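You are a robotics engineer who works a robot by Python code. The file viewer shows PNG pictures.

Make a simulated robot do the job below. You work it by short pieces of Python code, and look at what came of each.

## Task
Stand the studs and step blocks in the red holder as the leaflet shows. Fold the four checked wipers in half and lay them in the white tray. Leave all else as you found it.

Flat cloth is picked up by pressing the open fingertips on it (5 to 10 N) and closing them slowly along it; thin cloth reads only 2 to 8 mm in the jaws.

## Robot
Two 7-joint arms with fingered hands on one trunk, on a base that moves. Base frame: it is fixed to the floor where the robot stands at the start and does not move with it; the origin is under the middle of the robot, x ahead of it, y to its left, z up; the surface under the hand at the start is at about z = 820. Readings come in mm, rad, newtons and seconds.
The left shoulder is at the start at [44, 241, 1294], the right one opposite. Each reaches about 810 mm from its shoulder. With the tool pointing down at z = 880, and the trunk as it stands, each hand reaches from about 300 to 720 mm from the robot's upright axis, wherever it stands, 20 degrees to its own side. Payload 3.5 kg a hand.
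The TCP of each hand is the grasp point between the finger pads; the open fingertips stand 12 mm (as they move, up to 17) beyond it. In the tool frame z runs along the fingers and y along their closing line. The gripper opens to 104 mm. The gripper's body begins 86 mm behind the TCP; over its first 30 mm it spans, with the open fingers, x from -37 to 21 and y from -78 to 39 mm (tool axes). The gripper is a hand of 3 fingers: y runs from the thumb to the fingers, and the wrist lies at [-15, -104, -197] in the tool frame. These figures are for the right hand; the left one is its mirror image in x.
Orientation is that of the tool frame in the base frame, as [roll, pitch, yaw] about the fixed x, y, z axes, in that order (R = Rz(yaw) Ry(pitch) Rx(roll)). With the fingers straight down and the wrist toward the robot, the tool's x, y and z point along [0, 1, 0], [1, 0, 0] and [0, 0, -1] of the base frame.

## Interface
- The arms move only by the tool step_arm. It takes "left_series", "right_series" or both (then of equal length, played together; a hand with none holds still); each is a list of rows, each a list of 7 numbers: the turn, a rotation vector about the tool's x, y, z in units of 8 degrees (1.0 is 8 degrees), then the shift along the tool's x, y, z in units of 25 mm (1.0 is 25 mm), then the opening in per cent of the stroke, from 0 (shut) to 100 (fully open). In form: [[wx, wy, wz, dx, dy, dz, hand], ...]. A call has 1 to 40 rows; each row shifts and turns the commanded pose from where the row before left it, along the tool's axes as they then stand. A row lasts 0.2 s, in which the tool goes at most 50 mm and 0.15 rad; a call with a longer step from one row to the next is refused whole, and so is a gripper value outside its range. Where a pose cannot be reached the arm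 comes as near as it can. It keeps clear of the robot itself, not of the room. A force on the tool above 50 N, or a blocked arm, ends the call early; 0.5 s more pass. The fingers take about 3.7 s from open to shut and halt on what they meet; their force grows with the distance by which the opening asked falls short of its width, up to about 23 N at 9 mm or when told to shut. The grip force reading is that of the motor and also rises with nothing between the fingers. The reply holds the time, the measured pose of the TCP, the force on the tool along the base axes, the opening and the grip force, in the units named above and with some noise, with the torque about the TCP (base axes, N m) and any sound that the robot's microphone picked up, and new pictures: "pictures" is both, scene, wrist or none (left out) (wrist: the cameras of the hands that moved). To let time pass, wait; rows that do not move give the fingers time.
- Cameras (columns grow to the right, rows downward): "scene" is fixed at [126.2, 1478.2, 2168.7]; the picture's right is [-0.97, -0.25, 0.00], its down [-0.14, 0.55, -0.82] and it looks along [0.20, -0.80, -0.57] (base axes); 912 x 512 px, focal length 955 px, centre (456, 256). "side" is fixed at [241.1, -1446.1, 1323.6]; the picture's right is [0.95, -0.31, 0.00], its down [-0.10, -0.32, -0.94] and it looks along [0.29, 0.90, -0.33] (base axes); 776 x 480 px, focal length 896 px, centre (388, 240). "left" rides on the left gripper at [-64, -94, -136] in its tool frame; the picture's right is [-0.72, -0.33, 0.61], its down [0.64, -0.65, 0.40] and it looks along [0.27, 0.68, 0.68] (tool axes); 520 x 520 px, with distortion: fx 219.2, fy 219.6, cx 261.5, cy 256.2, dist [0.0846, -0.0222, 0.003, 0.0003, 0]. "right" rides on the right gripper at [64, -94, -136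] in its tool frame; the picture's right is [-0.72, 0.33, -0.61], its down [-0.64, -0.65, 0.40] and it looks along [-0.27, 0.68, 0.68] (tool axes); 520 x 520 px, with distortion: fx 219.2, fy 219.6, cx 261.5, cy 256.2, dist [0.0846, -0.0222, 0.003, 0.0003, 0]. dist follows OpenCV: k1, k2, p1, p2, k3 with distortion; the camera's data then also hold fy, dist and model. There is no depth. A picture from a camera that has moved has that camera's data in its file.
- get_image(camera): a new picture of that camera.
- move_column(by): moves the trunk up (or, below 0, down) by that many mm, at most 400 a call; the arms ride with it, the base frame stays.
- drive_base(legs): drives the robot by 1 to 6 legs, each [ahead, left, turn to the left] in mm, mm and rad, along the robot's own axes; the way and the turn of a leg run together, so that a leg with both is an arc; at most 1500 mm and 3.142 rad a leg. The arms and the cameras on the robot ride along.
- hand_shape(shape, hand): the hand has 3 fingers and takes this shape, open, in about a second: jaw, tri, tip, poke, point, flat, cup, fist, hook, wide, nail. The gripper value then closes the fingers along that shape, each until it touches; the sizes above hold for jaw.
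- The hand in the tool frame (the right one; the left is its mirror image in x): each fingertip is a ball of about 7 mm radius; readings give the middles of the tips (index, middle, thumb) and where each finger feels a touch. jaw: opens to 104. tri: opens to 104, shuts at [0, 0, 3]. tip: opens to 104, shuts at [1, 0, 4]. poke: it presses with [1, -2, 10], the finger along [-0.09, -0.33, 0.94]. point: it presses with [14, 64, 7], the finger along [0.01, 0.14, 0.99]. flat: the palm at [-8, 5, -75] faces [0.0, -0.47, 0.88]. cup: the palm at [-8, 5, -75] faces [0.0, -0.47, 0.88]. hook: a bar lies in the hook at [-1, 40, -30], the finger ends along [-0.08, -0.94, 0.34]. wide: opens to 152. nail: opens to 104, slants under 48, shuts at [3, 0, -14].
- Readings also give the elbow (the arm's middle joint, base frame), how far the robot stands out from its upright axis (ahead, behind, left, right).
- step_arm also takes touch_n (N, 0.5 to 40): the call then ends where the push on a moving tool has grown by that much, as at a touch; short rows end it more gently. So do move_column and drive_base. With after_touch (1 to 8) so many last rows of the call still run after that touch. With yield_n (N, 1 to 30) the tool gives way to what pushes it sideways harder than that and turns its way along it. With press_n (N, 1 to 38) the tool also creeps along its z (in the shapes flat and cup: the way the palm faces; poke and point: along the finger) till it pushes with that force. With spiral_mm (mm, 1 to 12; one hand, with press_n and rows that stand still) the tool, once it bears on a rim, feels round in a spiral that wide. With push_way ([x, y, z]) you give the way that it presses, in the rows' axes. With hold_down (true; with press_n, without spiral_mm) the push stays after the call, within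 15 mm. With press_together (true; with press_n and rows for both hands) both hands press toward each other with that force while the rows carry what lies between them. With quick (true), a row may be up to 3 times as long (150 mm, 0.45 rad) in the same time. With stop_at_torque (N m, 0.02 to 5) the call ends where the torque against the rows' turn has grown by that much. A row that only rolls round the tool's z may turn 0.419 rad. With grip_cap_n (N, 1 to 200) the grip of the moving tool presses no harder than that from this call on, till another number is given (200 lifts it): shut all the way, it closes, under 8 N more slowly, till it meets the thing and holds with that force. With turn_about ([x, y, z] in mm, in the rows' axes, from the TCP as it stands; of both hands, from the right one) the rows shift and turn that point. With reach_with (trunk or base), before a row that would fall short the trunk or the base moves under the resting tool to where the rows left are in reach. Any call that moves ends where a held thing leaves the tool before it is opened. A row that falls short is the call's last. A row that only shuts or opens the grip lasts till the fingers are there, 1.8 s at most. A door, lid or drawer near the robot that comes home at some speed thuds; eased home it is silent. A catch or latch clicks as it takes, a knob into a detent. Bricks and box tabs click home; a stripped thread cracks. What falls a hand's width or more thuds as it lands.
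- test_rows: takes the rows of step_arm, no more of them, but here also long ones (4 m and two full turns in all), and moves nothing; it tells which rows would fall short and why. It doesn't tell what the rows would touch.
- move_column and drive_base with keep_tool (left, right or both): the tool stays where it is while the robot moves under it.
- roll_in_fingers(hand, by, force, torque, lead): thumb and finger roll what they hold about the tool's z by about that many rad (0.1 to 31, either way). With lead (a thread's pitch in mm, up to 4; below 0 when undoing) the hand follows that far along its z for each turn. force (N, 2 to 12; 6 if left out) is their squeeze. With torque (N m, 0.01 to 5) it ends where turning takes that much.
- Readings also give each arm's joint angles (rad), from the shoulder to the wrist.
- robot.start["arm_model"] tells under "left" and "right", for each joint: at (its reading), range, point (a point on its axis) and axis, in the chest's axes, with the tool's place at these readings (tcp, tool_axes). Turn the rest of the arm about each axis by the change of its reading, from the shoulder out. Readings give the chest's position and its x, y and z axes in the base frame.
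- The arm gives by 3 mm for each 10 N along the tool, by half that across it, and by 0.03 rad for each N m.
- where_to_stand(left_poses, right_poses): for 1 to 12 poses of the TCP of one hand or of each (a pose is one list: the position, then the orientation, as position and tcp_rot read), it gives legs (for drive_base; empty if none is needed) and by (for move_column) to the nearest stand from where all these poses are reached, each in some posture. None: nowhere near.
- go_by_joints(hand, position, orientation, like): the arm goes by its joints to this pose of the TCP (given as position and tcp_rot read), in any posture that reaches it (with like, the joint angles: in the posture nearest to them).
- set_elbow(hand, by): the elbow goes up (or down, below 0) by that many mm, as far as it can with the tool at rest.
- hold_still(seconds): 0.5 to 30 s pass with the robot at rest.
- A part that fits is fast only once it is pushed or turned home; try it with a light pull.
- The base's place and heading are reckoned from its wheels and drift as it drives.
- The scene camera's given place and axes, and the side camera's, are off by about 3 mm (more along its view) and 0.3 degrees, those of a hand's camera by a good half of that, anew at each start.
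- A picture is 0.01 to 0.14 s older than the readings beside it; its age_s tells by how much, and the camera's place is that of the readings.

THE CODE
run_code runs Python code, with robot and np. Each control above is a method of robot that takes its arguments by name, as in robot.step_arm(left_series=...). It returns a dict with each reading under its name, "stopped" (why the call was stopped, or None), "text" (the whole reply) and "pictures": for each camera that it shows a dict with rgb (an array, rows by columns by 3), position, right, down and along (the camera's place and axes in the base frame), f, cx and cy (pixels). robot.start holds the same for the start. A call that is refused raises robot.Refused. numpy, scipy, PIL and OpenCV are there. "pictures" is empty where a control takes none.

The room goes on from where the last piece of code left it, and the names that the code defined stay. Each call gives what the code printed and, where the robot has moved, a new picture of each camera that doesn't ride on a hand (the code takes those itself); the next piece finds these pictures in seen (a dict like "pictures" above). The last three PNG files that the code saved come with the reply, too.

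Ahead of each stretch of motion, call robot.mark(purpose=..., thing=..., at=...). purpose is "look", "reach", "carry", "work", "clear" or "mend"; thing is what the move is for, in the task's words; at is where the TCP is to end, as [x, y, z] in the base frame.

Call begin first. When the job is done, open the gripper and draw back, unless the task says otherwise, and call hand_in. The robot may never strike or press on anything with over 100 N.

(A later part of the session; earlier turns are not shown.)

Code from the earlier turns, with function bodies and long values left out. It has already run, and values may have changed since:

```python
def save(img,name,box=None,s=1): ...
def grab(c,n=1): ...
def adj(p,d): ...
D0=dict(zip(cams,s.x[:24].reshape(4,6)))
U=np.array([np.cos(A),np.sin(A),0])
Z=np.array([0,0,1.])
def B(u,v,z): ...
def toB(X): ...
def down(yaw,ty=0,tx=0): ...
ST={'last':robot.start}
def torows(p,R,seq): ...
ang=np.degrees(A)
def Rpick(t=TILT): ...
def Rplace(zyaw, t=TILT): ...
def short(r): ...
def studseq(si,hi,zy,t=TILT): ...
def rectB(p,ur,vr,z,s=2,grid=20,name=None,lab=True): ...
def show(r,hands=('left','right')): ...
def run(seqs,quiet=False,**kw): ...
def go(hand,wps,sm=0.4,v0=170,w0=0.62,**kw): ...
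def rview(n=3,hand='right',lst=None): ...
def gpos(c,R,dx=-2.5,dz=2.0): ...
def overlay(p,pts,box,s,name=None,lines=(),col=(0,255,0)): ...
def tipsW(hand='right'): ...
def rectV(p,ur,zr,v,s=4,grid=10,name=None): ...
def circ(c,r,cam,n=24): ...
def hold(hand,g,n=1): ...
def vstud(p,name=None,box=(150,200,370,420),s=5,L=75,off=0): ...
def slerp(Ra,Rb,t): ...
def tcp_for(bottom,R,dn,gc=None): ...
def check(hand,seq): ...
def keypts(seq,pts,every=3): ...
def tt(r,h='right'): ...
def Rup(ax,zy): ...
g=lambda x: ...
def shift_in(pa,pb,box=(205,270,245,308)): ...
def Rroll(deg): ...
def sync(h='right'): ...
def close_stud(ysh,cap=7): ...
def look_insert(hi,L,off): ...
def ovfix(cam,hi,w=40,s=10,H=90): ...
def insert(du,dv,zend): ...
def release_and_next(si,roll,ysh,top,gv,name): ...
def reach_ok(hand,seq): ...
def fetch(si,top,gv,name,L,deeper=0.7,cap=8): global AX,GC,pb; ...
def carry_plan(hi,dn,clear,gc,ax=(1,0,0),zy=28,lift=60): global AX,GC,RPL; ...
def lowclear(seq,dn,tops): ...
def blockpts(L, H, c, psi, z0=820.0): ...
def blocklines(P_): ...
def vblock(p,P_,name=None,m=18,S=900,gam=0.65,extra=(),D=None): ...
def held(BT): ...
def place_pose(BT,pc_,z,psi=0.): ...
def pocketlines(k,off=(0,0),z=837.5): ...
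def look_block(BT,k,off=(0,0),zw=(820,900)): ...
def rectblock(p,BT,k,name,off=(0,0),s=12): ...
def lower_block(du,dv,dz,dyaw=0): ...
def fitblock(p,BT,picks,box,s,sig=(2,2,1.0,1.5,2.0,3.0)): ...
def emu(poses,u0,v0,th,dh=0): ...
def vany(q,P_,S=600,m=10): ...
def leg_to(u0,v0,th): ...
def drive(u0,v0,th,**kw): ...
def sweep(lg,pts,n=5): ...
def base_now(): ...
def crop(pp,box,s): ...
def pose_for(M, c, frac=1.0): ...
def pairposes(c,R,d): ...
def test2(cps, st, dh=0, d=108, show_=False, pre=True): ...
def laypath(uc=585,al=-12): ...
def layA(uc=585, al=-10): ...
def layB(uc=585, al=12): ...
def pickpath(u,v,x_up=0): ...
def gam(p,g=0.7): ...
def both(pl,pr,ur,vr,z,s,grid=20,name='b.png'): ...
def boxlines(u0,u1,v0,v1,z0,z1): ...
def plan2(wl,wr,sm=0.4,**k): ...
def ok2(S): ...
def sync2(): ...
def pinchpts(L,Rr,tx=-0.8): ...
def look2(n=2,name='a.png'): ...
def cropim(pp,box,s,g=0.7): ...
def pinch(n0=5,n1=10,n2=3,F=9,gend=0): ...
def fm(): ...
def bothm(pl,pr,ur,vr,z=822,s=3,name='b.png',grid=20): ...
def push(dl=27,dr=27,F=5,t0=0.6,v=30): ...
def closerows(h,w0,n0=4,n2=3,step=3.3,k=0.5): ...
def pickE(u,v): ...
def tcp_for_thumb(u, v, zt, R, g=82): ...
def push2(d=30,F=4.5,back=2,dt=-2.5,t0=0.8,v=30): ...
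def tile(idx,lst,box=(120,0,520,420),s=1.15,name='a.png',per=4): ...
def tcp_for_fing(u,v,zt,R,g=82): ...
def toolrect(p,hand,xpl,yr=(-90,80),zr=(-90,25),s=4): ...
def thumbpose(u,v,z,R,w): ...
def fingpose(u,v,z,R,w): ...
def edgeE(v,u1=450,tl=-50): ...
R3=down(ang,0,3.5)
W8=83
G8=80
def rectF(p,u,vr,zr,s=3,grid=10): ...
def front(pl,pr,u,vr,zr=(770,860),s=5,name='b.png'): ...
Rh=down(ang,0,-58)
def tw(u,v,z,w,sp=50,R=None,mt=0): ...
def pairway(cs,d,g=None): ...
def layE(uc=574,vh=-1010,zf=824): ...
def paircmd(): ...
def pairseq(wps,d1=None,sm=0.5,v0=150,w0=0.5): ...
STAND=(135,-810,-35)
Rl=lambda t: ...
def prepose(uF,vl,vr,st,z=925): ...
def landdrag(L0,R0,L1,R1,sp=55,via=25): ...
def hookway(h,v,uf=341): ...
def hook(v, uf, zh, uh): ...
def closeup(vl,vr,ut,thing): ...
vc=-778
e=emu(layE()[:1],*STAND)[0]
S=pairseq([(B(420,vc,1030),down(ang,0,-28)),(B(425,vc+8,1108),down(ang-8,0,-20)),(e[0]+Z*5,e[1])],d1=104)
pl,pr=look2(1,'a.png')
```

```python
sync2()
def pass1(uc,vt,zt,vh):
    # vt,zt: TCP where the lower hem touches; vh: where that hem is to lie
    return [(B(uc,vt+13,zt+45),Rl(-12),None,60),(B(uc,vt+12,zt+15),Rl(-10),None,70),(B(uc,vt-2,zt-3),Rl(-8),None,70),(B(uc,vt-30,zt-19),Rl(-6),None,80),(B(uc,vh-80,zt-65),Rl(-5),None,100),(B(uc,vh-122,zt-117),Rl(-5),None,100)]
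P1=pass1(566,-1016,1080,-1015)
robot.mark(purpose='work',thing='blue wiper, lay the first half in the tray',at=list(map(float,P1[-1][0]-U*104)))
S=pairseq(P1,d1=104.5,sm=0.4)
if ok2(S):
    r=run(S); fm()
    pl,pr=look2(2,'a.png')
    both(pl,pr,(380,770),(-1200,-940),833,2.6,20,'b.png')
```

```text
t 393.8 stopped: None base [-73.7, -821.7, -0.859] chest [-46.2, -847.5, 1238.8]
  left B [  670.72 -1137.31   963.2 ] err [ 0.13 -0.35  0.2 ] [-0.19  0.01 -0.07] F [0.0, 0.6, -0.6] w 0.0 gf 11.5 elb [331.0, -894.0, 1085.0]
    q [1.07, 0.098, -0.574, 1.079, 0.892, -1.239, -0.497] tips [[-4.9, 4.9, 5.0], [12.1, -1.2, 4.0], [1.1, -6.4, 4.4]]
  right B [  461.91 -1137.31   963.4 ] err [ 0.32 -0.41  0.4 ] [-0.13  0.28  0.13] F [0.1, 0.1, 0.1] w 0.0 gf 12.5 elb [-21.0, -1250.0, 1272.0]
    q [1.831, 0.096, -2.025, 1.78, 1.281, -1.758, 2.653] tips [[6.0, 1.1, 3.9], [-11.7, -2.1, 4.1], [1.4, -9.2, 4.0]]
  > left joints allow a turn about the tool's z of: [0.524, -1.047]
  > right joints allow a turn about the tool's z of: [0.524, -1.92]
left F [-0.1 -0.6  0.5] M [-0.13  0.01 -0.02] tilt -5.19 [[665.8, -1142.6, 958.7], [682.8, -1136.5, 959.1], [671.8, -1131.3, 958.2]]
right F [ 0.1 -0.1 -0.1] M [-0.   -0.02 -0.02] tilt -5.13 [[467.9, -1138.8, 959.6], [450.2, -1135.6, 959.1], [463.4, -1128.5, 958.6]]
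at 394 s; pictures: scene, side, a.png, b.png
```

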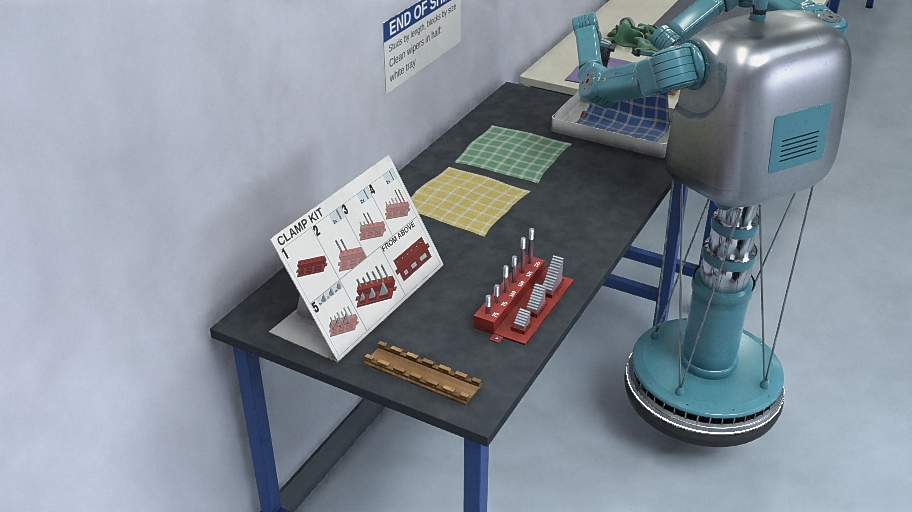

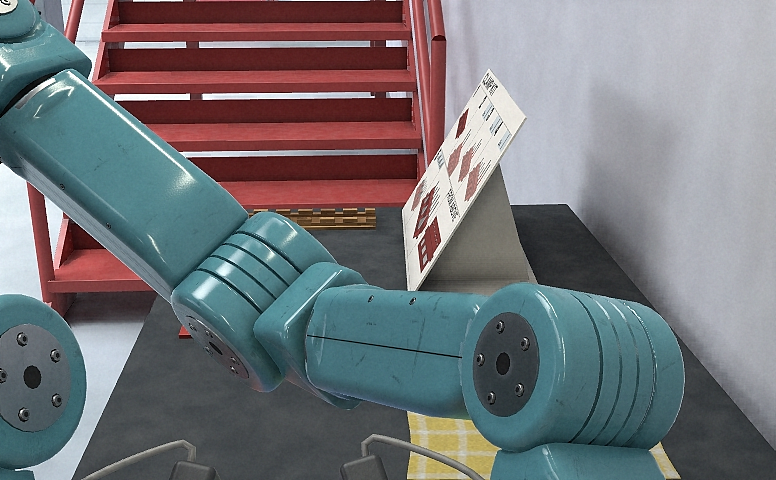

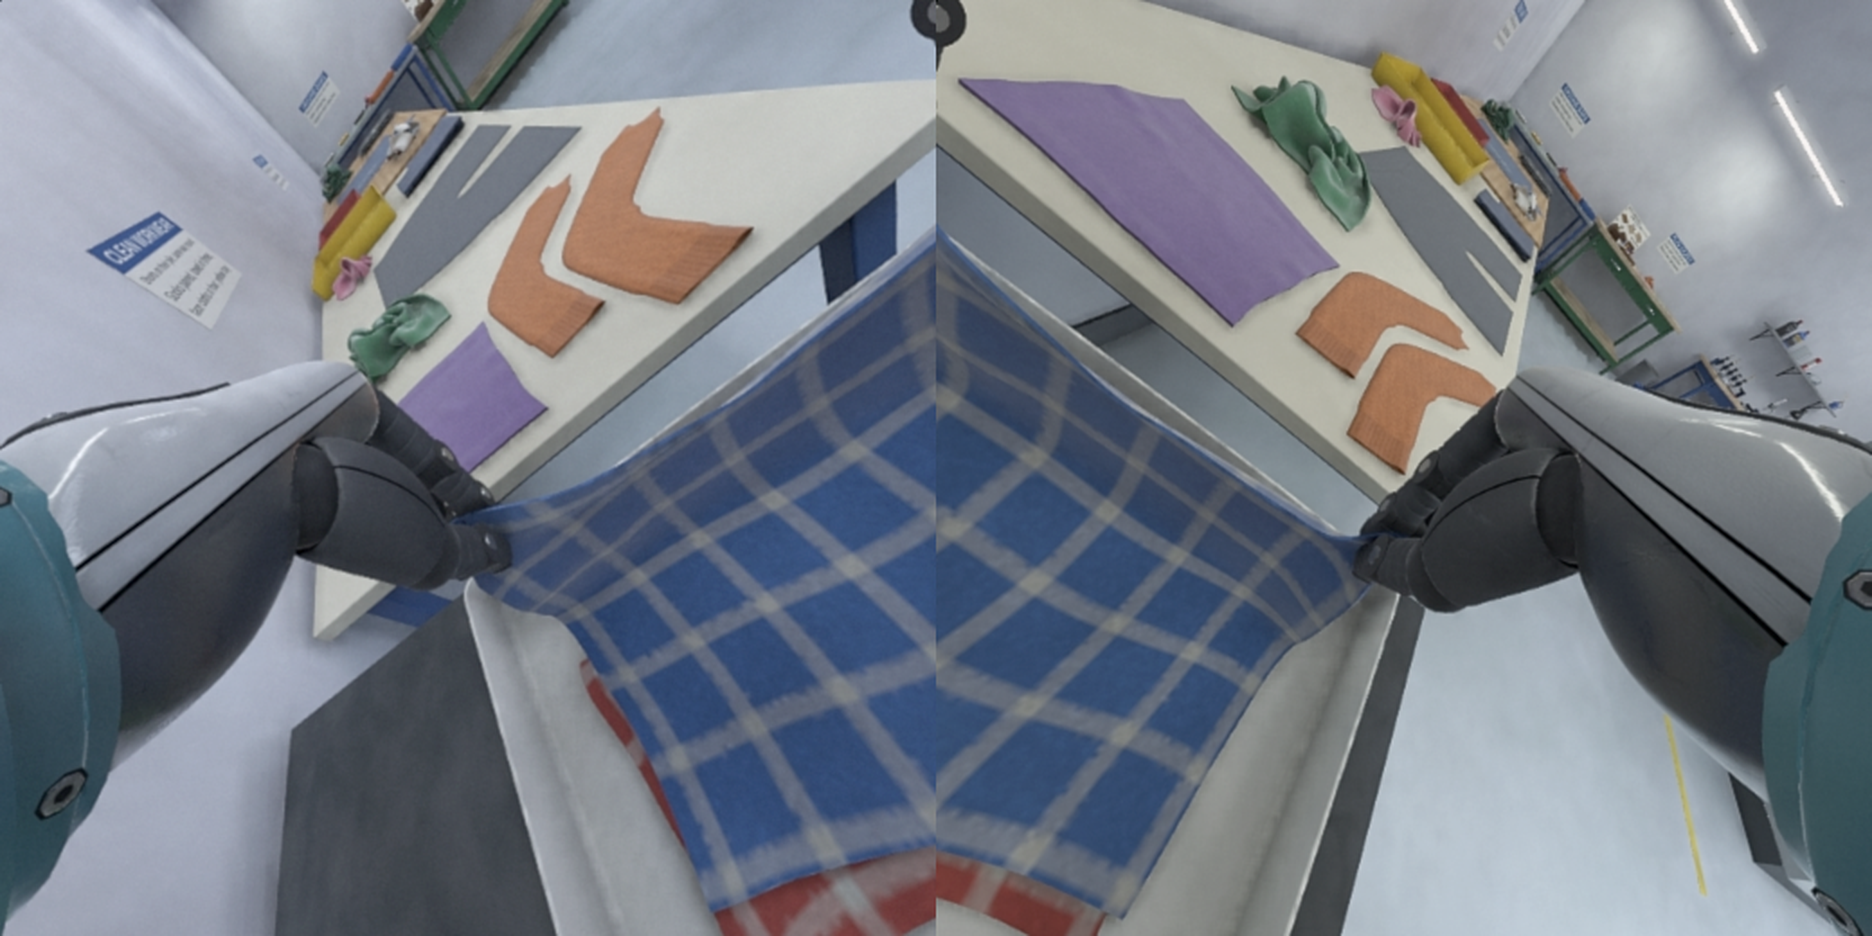

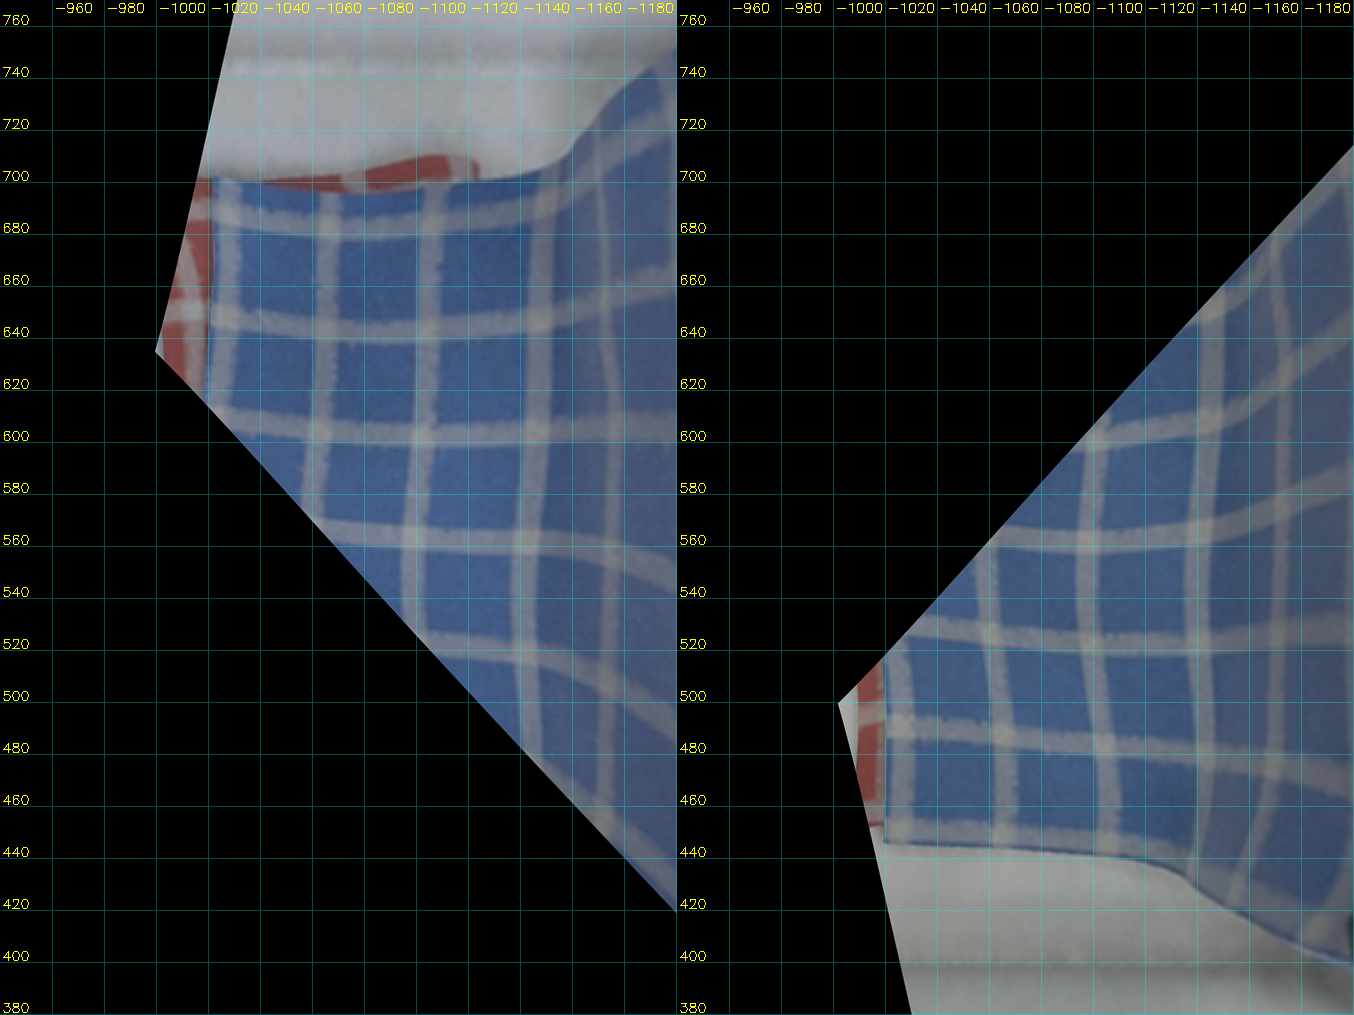

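```python
def pass2(uc0,uc,vr,zr):
    return [(B(uc0+(uc-uc0)*0.3,vr-66,zr+95),Rl(-7),None,90),(B(uc0+(uc-uc0)*0.7,vr-38,zr+72),Rl(-10),None,90),(B(uc,vr-12,zr+35),Rl(-13),None,80),(B(uc,vr,zr),Rl(-14),None,60)]
P2=pass2(566,572,-1049,858)
robot.mark(purpose='work',thing='blue wiper, fold it in half',at=list(map(float,P2[-1][0]-U*104)))
S=pairseq(P2,d1=104.5,sm=0.4)
if ok2(S):
    r=run(S); fm()
    pl,pr=look2(2,'a.png')
    both(pl,pr,(380,770),(-1200,-940),834,2.6,20,'b.png')
```

```text
t 397.1 stopped: None base [-73.7, -821.7, -0.859] chest [-46.4, -847.5, 1239.6]
  left B [  676.46 -1049.4    857.9 ] err [-0.14 -0.37 -0.1 ] [-0.01  0.17  0.03] F [0.5, 0.5, -0.3] w 0.0 gf 12.4 elb [326.0, -791.0, 1008.0]
    q [0.682, 0.304, -0.45, 1.292, 1.061, -1.018, -0.766] tips [[-4.9, 4.9, 5.0], [12.1, -1.2, 4.0], [1.1, -6.4, 4.4]]
  right B [  467.7  -1049.18   858.1 ] err [ 0.15 -0.23  0.1 ] [-0.01  0.14  0.14] F [-0.2, 0.4, -0.2] w 0.0 gf 12.1 elb [30.0, -1165.0, 1134.0]
    q [1.346, -0.216, -1.986, 1.405, 0.92, -2.009, 2.698] tips [[6.0, 1.1, 3.9], [-11.7, -2.1, 4.1], [1.4, -9.2, 4.0]]
  > left joints allow a turn about the tool's z of: [0.873, -0.873]
  > right joints allow a turn about the tool's z of: [0.349, -2.443]
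left F [ 0.4 -0.7  0.1] M [-0.11 -0.06  0.03] tilt -14.01 [[671.6, -1055.4, 854.2], [688.6, -1049.2, 853.8], [677.6, -1044.3, 852.1]]
right F [-0.3 -0.4  0.1] M [-0.07  0.08 -0.06] tilt -14.01 [[473.7, -1051.2, 854.6], [456.0, -1048.1, 853.6], [469.1, -1041.2, 852.0]]
at 400 s; pictures: scene, side, a.png, b.png
```

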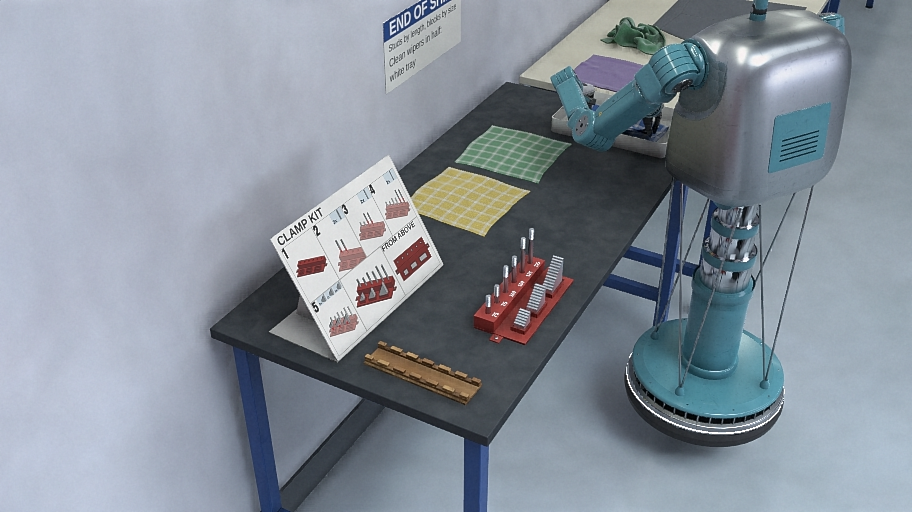

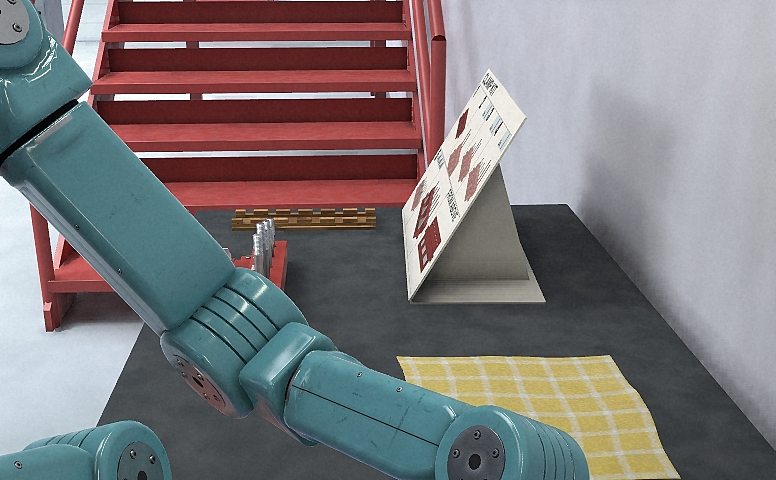

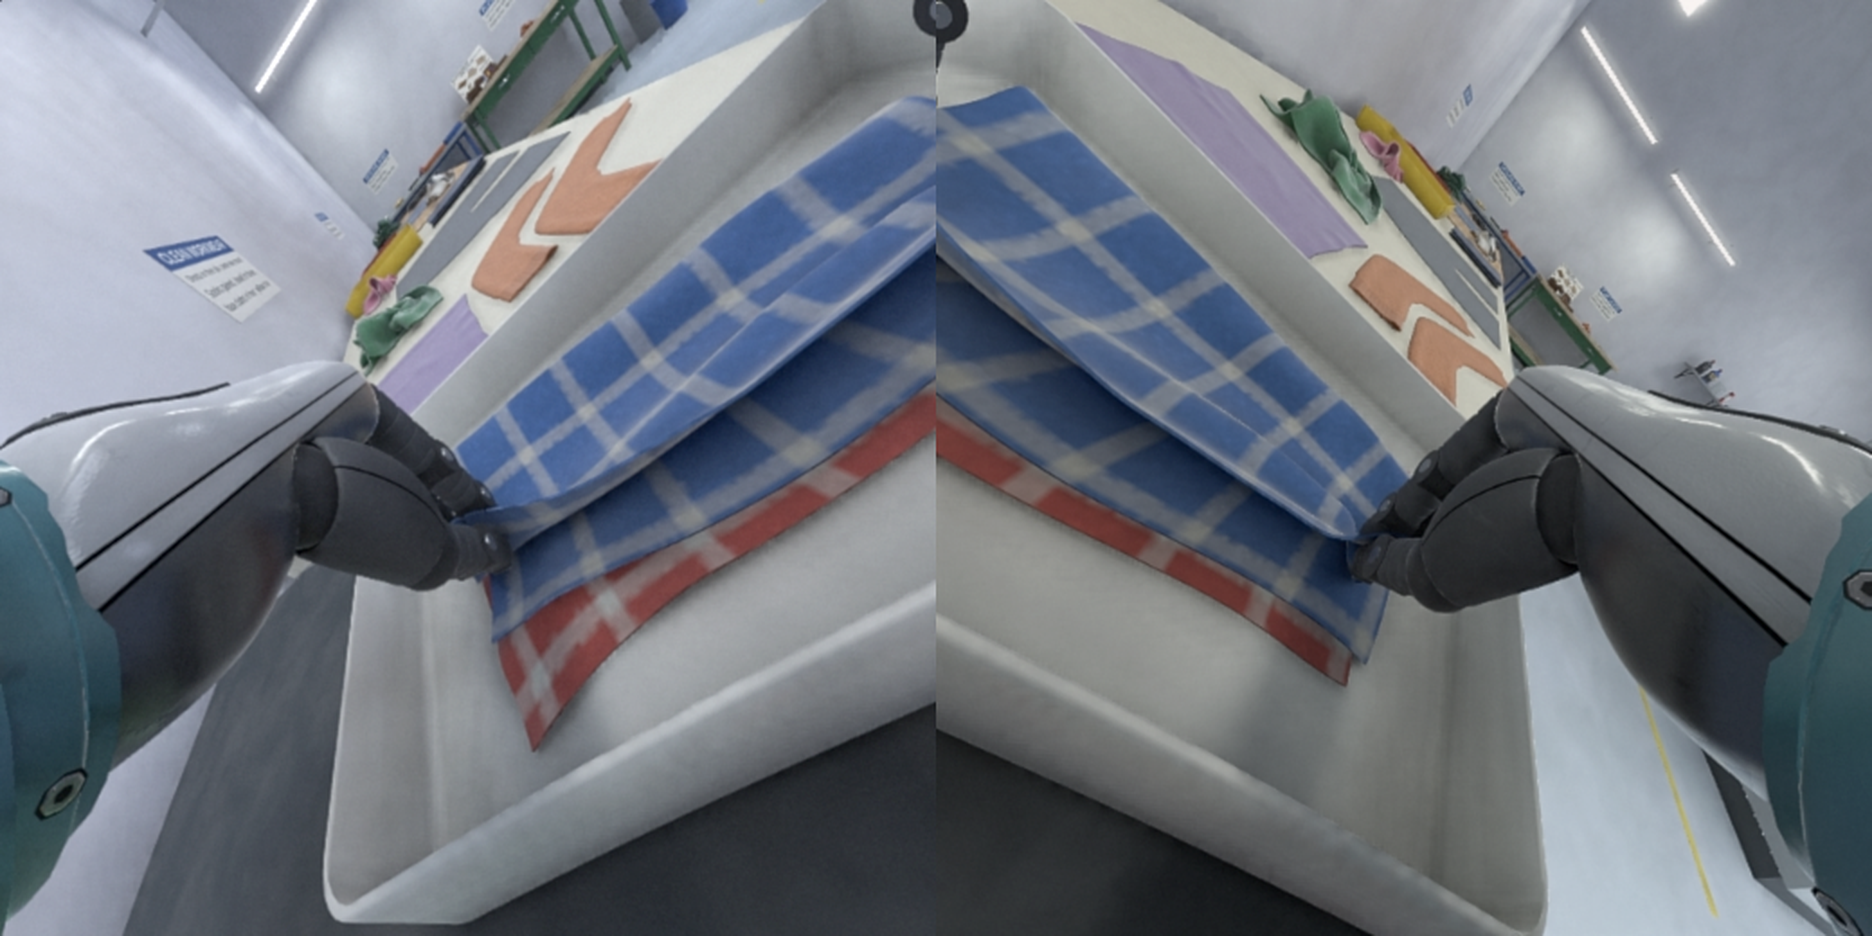

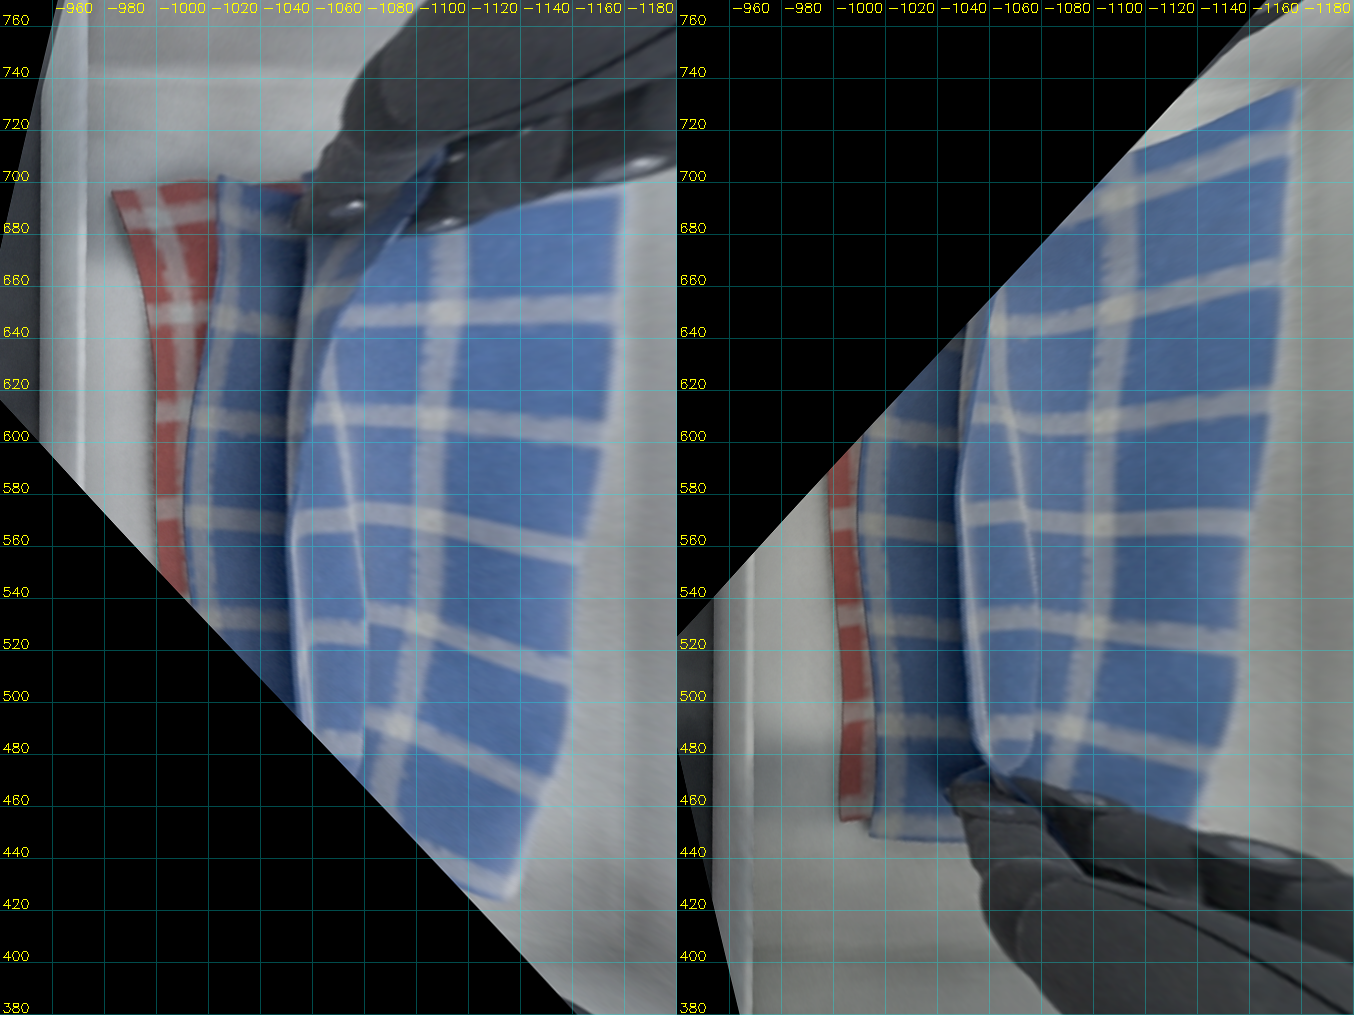

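```python
def release(uc,vr,zr,thing):
    robot.mark(purpose='clear',thing=thing,at=list(map(float,B(uc-104,vr,985))))
    S=pairseq([(B(uc,vr,zr+1),Rl(-14),32,30,1.3),(B(uc,vr+3,zr+30),Rl(-10),42,60),(B(uc,vr+3,990),Rl(0),G8,140,1.2)],sm=0.3)
    if ok2(S):
        r=run(S); fm(); return r
r=release(572,-1049,858,'blue wiper')
pl,pr=look2(2,'a.png')
both(pl,pr,(380,770),(-1200,-940),837,2.6,20,'b.png')
```

```text
t 405.6 stopped: None base [-73.7, -821.7, -0.859] chest [-46.2, -847.7, 1238.0]
  left B [  676.07 -1046.29   990.1 ] err [-0.49 -0.18  0.1 ] [-0.09  0.   -0.13] F [0.3, 0.1, -1.3] w 82.6 gf 0.1 elb [367.0, -838.0, 1072.0]
    q [0.997, 0.309, -0.531, 1.426, 0.956, -1.478, -0.389] tips [[-6.2, 47.6, 4.2], [11.6, 47.9, 4.2], [1.3, -50.5, 2.8]]
  right B [  467.44 -1045.74   990.1 ] err [0.   0.27 0.1 ] [-0.09  0.17 -0.13] F [0.0, 0.1, -1.1] w 83.2 gf 0.0 elb [10.0, -1223.0, 1229.0]
    q [1.665, -0.03, -1.721, 1.731, 1.262, -2.012, 2.686] tips [[6.0, 47.9, 3.4], [-11.3, 48.0, 4.5], [-1.1, -50.0, 2.6]]
  > left joints allow a turn about the tool's z of: [1.047, -1.047]
  > right joints allow a turn about the tool's z of: [0.349, -2.094]
left F [ 0.3 -0.2  1.3] M [-0.11 -0.03  0.04] tilt -0.09 [[670.0, -1093.9, 986.0], [687.8, -1094.2, 986.0], [677.3, -995.8, 987.2]]
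right F [-0.  -0.1  1.1] M [-0.08  0.02 -0.  ] tilt -0.09 [[473.6, -1093.6, 986.8], [456.3, -1093.8, 985.6], [466.2, -995.7, 987.4]]
at 406 s; pictures: scene, side, a.png, b.png
```

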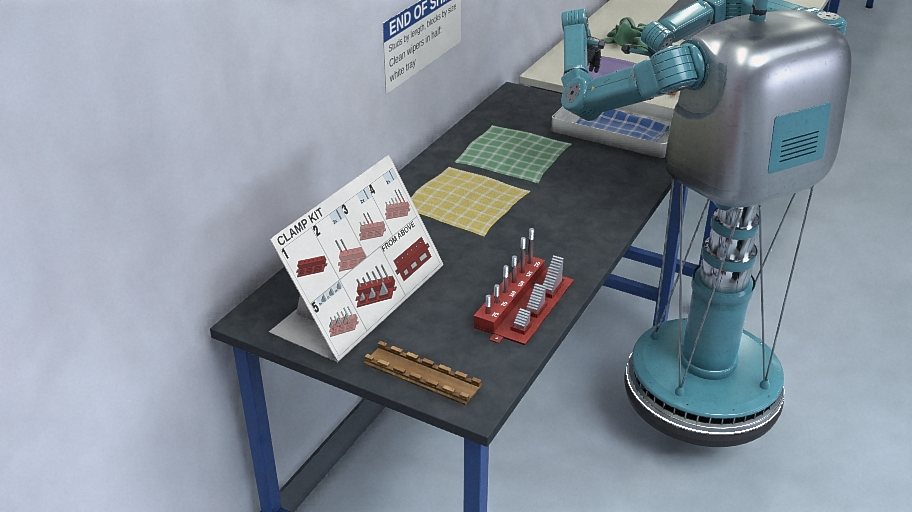

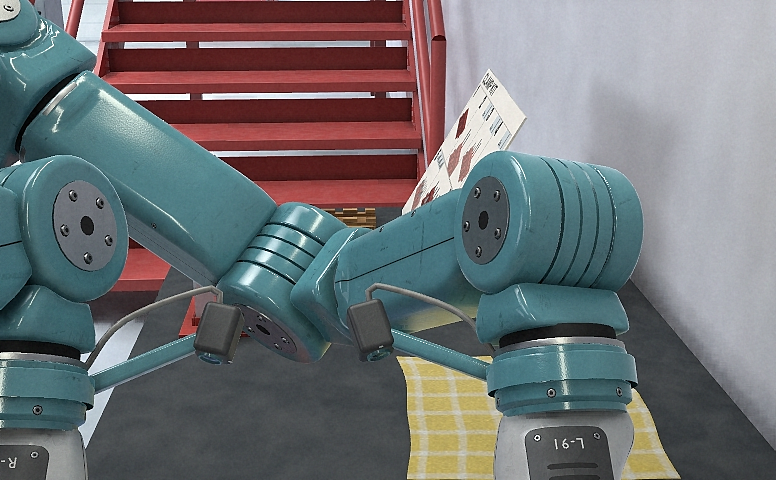

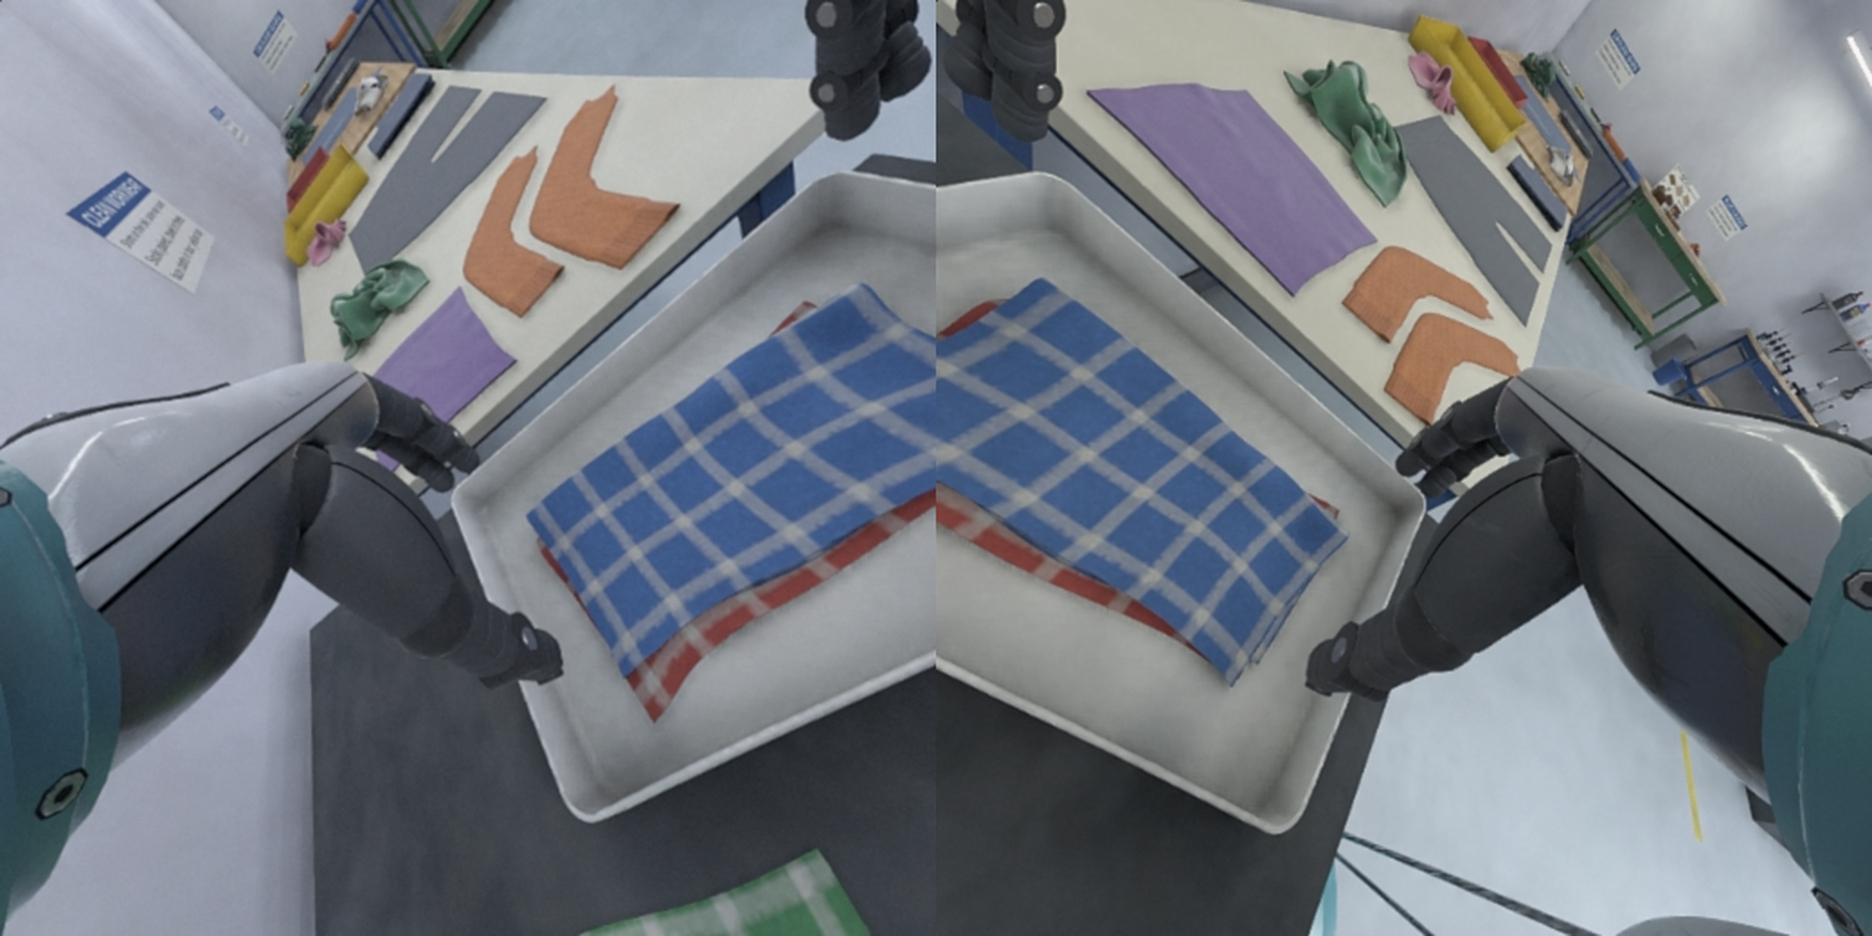

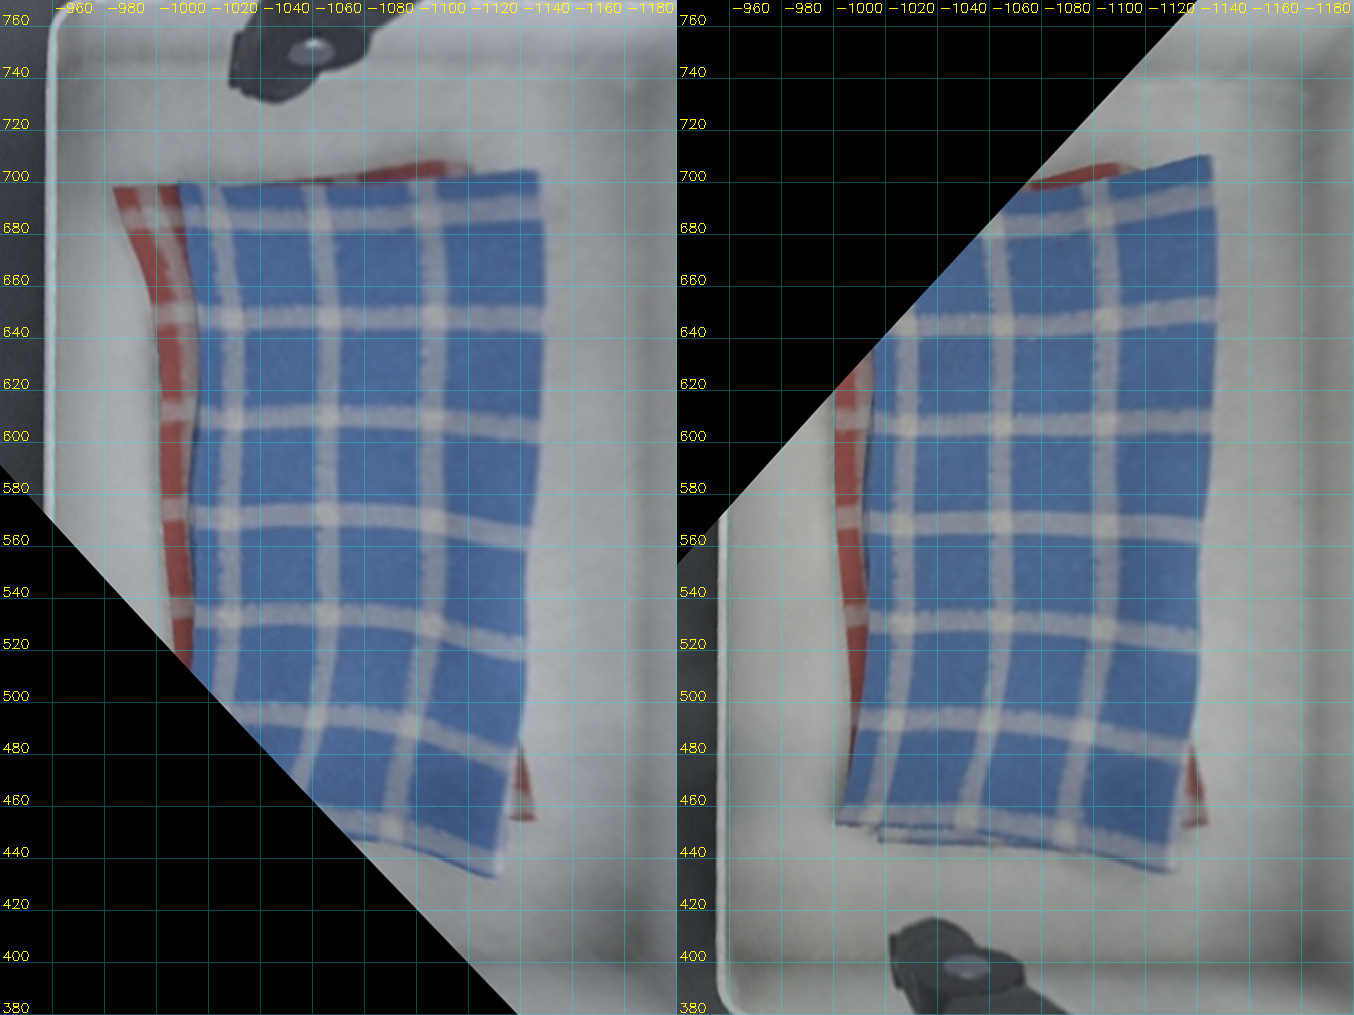

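```python
def farE(v,u1=712):
    return [(fingpose(u1,v,900,R3,W8),R3),(fingpose(u1,v,828,R3,W8),R3),(fingpose(530,v,828,R3,W8),R3),(fingpose(342,v,828,R3,W8),R3),
            (thumbpose(302,v,783,Rh,50),Rh),(thumbpose(325,v,785,Rh,50),Rh),(thumbpose(324,v,824,Rh,0),Rh),
            (B(368,v,935),down(ang,0,-42)),(B(420,v,1030),down(ang,0,-28))]
for u0 in (-20,-40,-60,-80):
    print(u0,test2(farE(-783),(u0,-783,0),0,d=107))
ps=grab('scene',4)
save(rectB(gam(adj(ps,D0['scene'])),(620,960),(-960,-320),822,2.5,20),'a.png')
```

```text
-20 ok
-40 n=13 left hand would fall short: row 3 (row 3: the arm is stretched; short by 57.0 mm and 0.0 rad; the last pose is in reach with the trunk moved by 50.0 mm; with reach_with the robot looks for a place fro
-60 n=13 left hand would fall short: row 2, 3 (row 2: the arm is stretched; short by 19.0 mm and 0.0 rad; the last pose is in reach with the trunk moved by 50.0 mm; with reach_with the robot looks for a place 
-80 n=13 left hand would fall short: row 2, 3, 4 (row 2: the arm is stretched; short by 37.0 mm and 0.0 rad; the last pose is in reach with the trunk moved by 50.0 mm; with reach_with the robot looks for a pla
at 406 s; pictures: scene, side, a.png
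```

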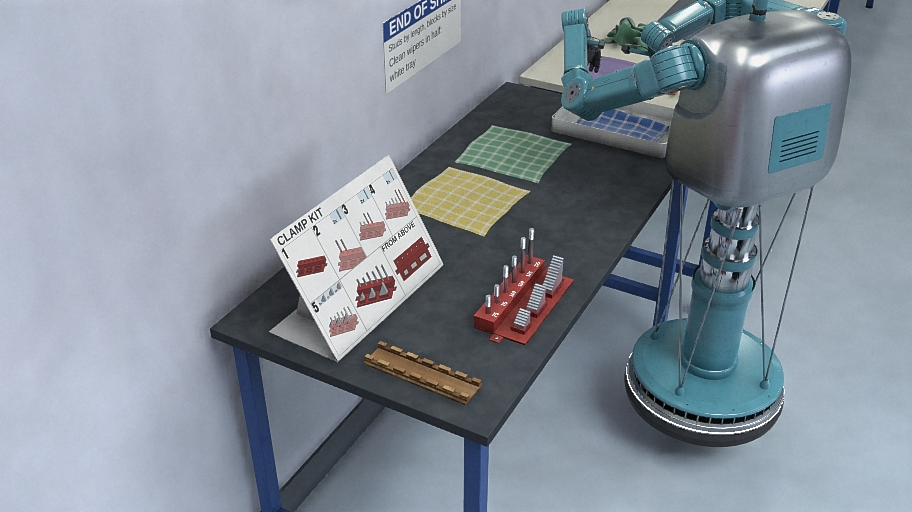

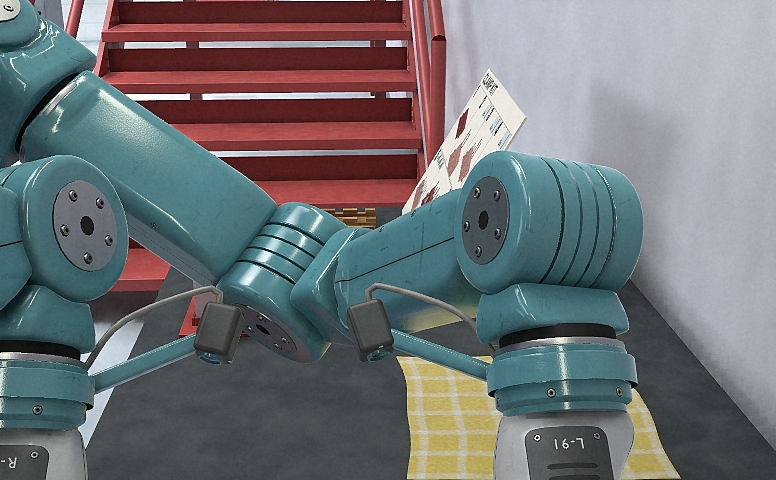

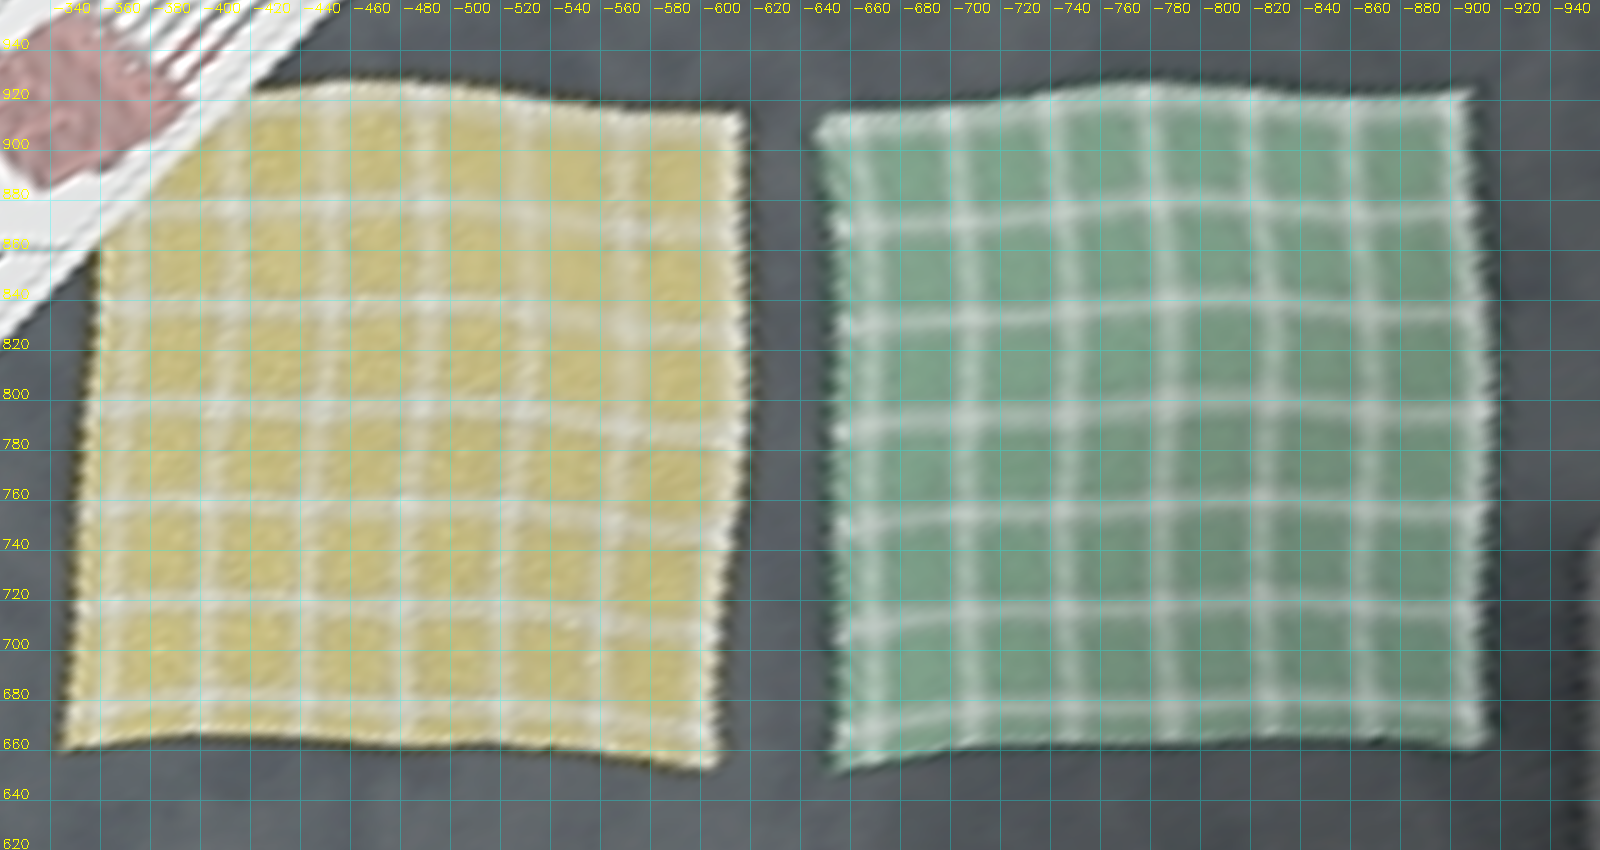

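```python
SG=(10,-785,0)
PP=prepose(590,-678,-892,SG,z=945)
robot.mark(purpose='reach',thing='green wiper, near hem',at=list(map(float,fingpose(712,-892,833,R3,W8))))
S=plan2([(PP['left'][0],PP['left'][1],G8)],[(PP['right'][0],PP['right'][1],G8)])
print({h:toB(PP[h][0]).round(0) for h in PP})
if ok2(S):
    r=run(S,quiet=True)
    r=drive(*SG); fm()
    pl,pr=look2(2,'a.png')
    bothm(pl,pr,(620,940),(-970,-620),z=822,s=2.6,name='b.png')
```

```text
{'left': array([  632., -1029.,   952.]), 'right': array([  510., -1205.,   952.])}
leg [-128.68   -9.21    0.6 ] -> base [  13.31 -784.6     0.  ] 0.037154319130110025
t 410.4 stopped: None base [-182.9, -763.1, -0.249] chest [-146.3, -770.4, 1237.8]
  left B [ 543.81 -679.29  952.  ] err [0. 0. 0.] [0. 0. 0.] F [0.7, 0.0, -0.9] w 82.6 gf 0.0 elb [141.0, -550.0, 1016.0]
    q [0.775, 0.204, -0.628, 1.791, 0.222, -1.735, 0.663] tips [[-6.2, 47.6, 4.2], [11.6, 47.9, 4.2], [1.3, -50.5, 2.8]]
  right B [ 544.94 -892.86  952.4 ] err [0. 0. 0.] [0. 0. 0.] F [0.9, 0.1, -0.2] w 83.2 gf 0.1 elb [47.0, -1200.0, 1246.0]
    q [1.749, 0.522, -1.932, 1.794, 0.942, -1.127, 1.506] tips [[6.0, 47.9, 3.4], [-11.3, 48.0, 4.5], [-1.1, -50.0, 2.6]]
left F [0.2 0.7 0.9] M [ 0.02 -0.03  0.02] tilt 3.47 [[591.1, -685.4, 944.9], [591.4, -667.6, 944.9], [493.2, -678.1, 952.3]]
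right F [0.3 0.9 0.1] M [ 0.11 -0.04  0.  ] tilt 3.47 [[592.6, -887.0, 946.1], [592.5, -904.3, 945.0], [494.9, -893.8, 952.8]]
at 410 s; pictures: scene, side, a.png, b.png
```

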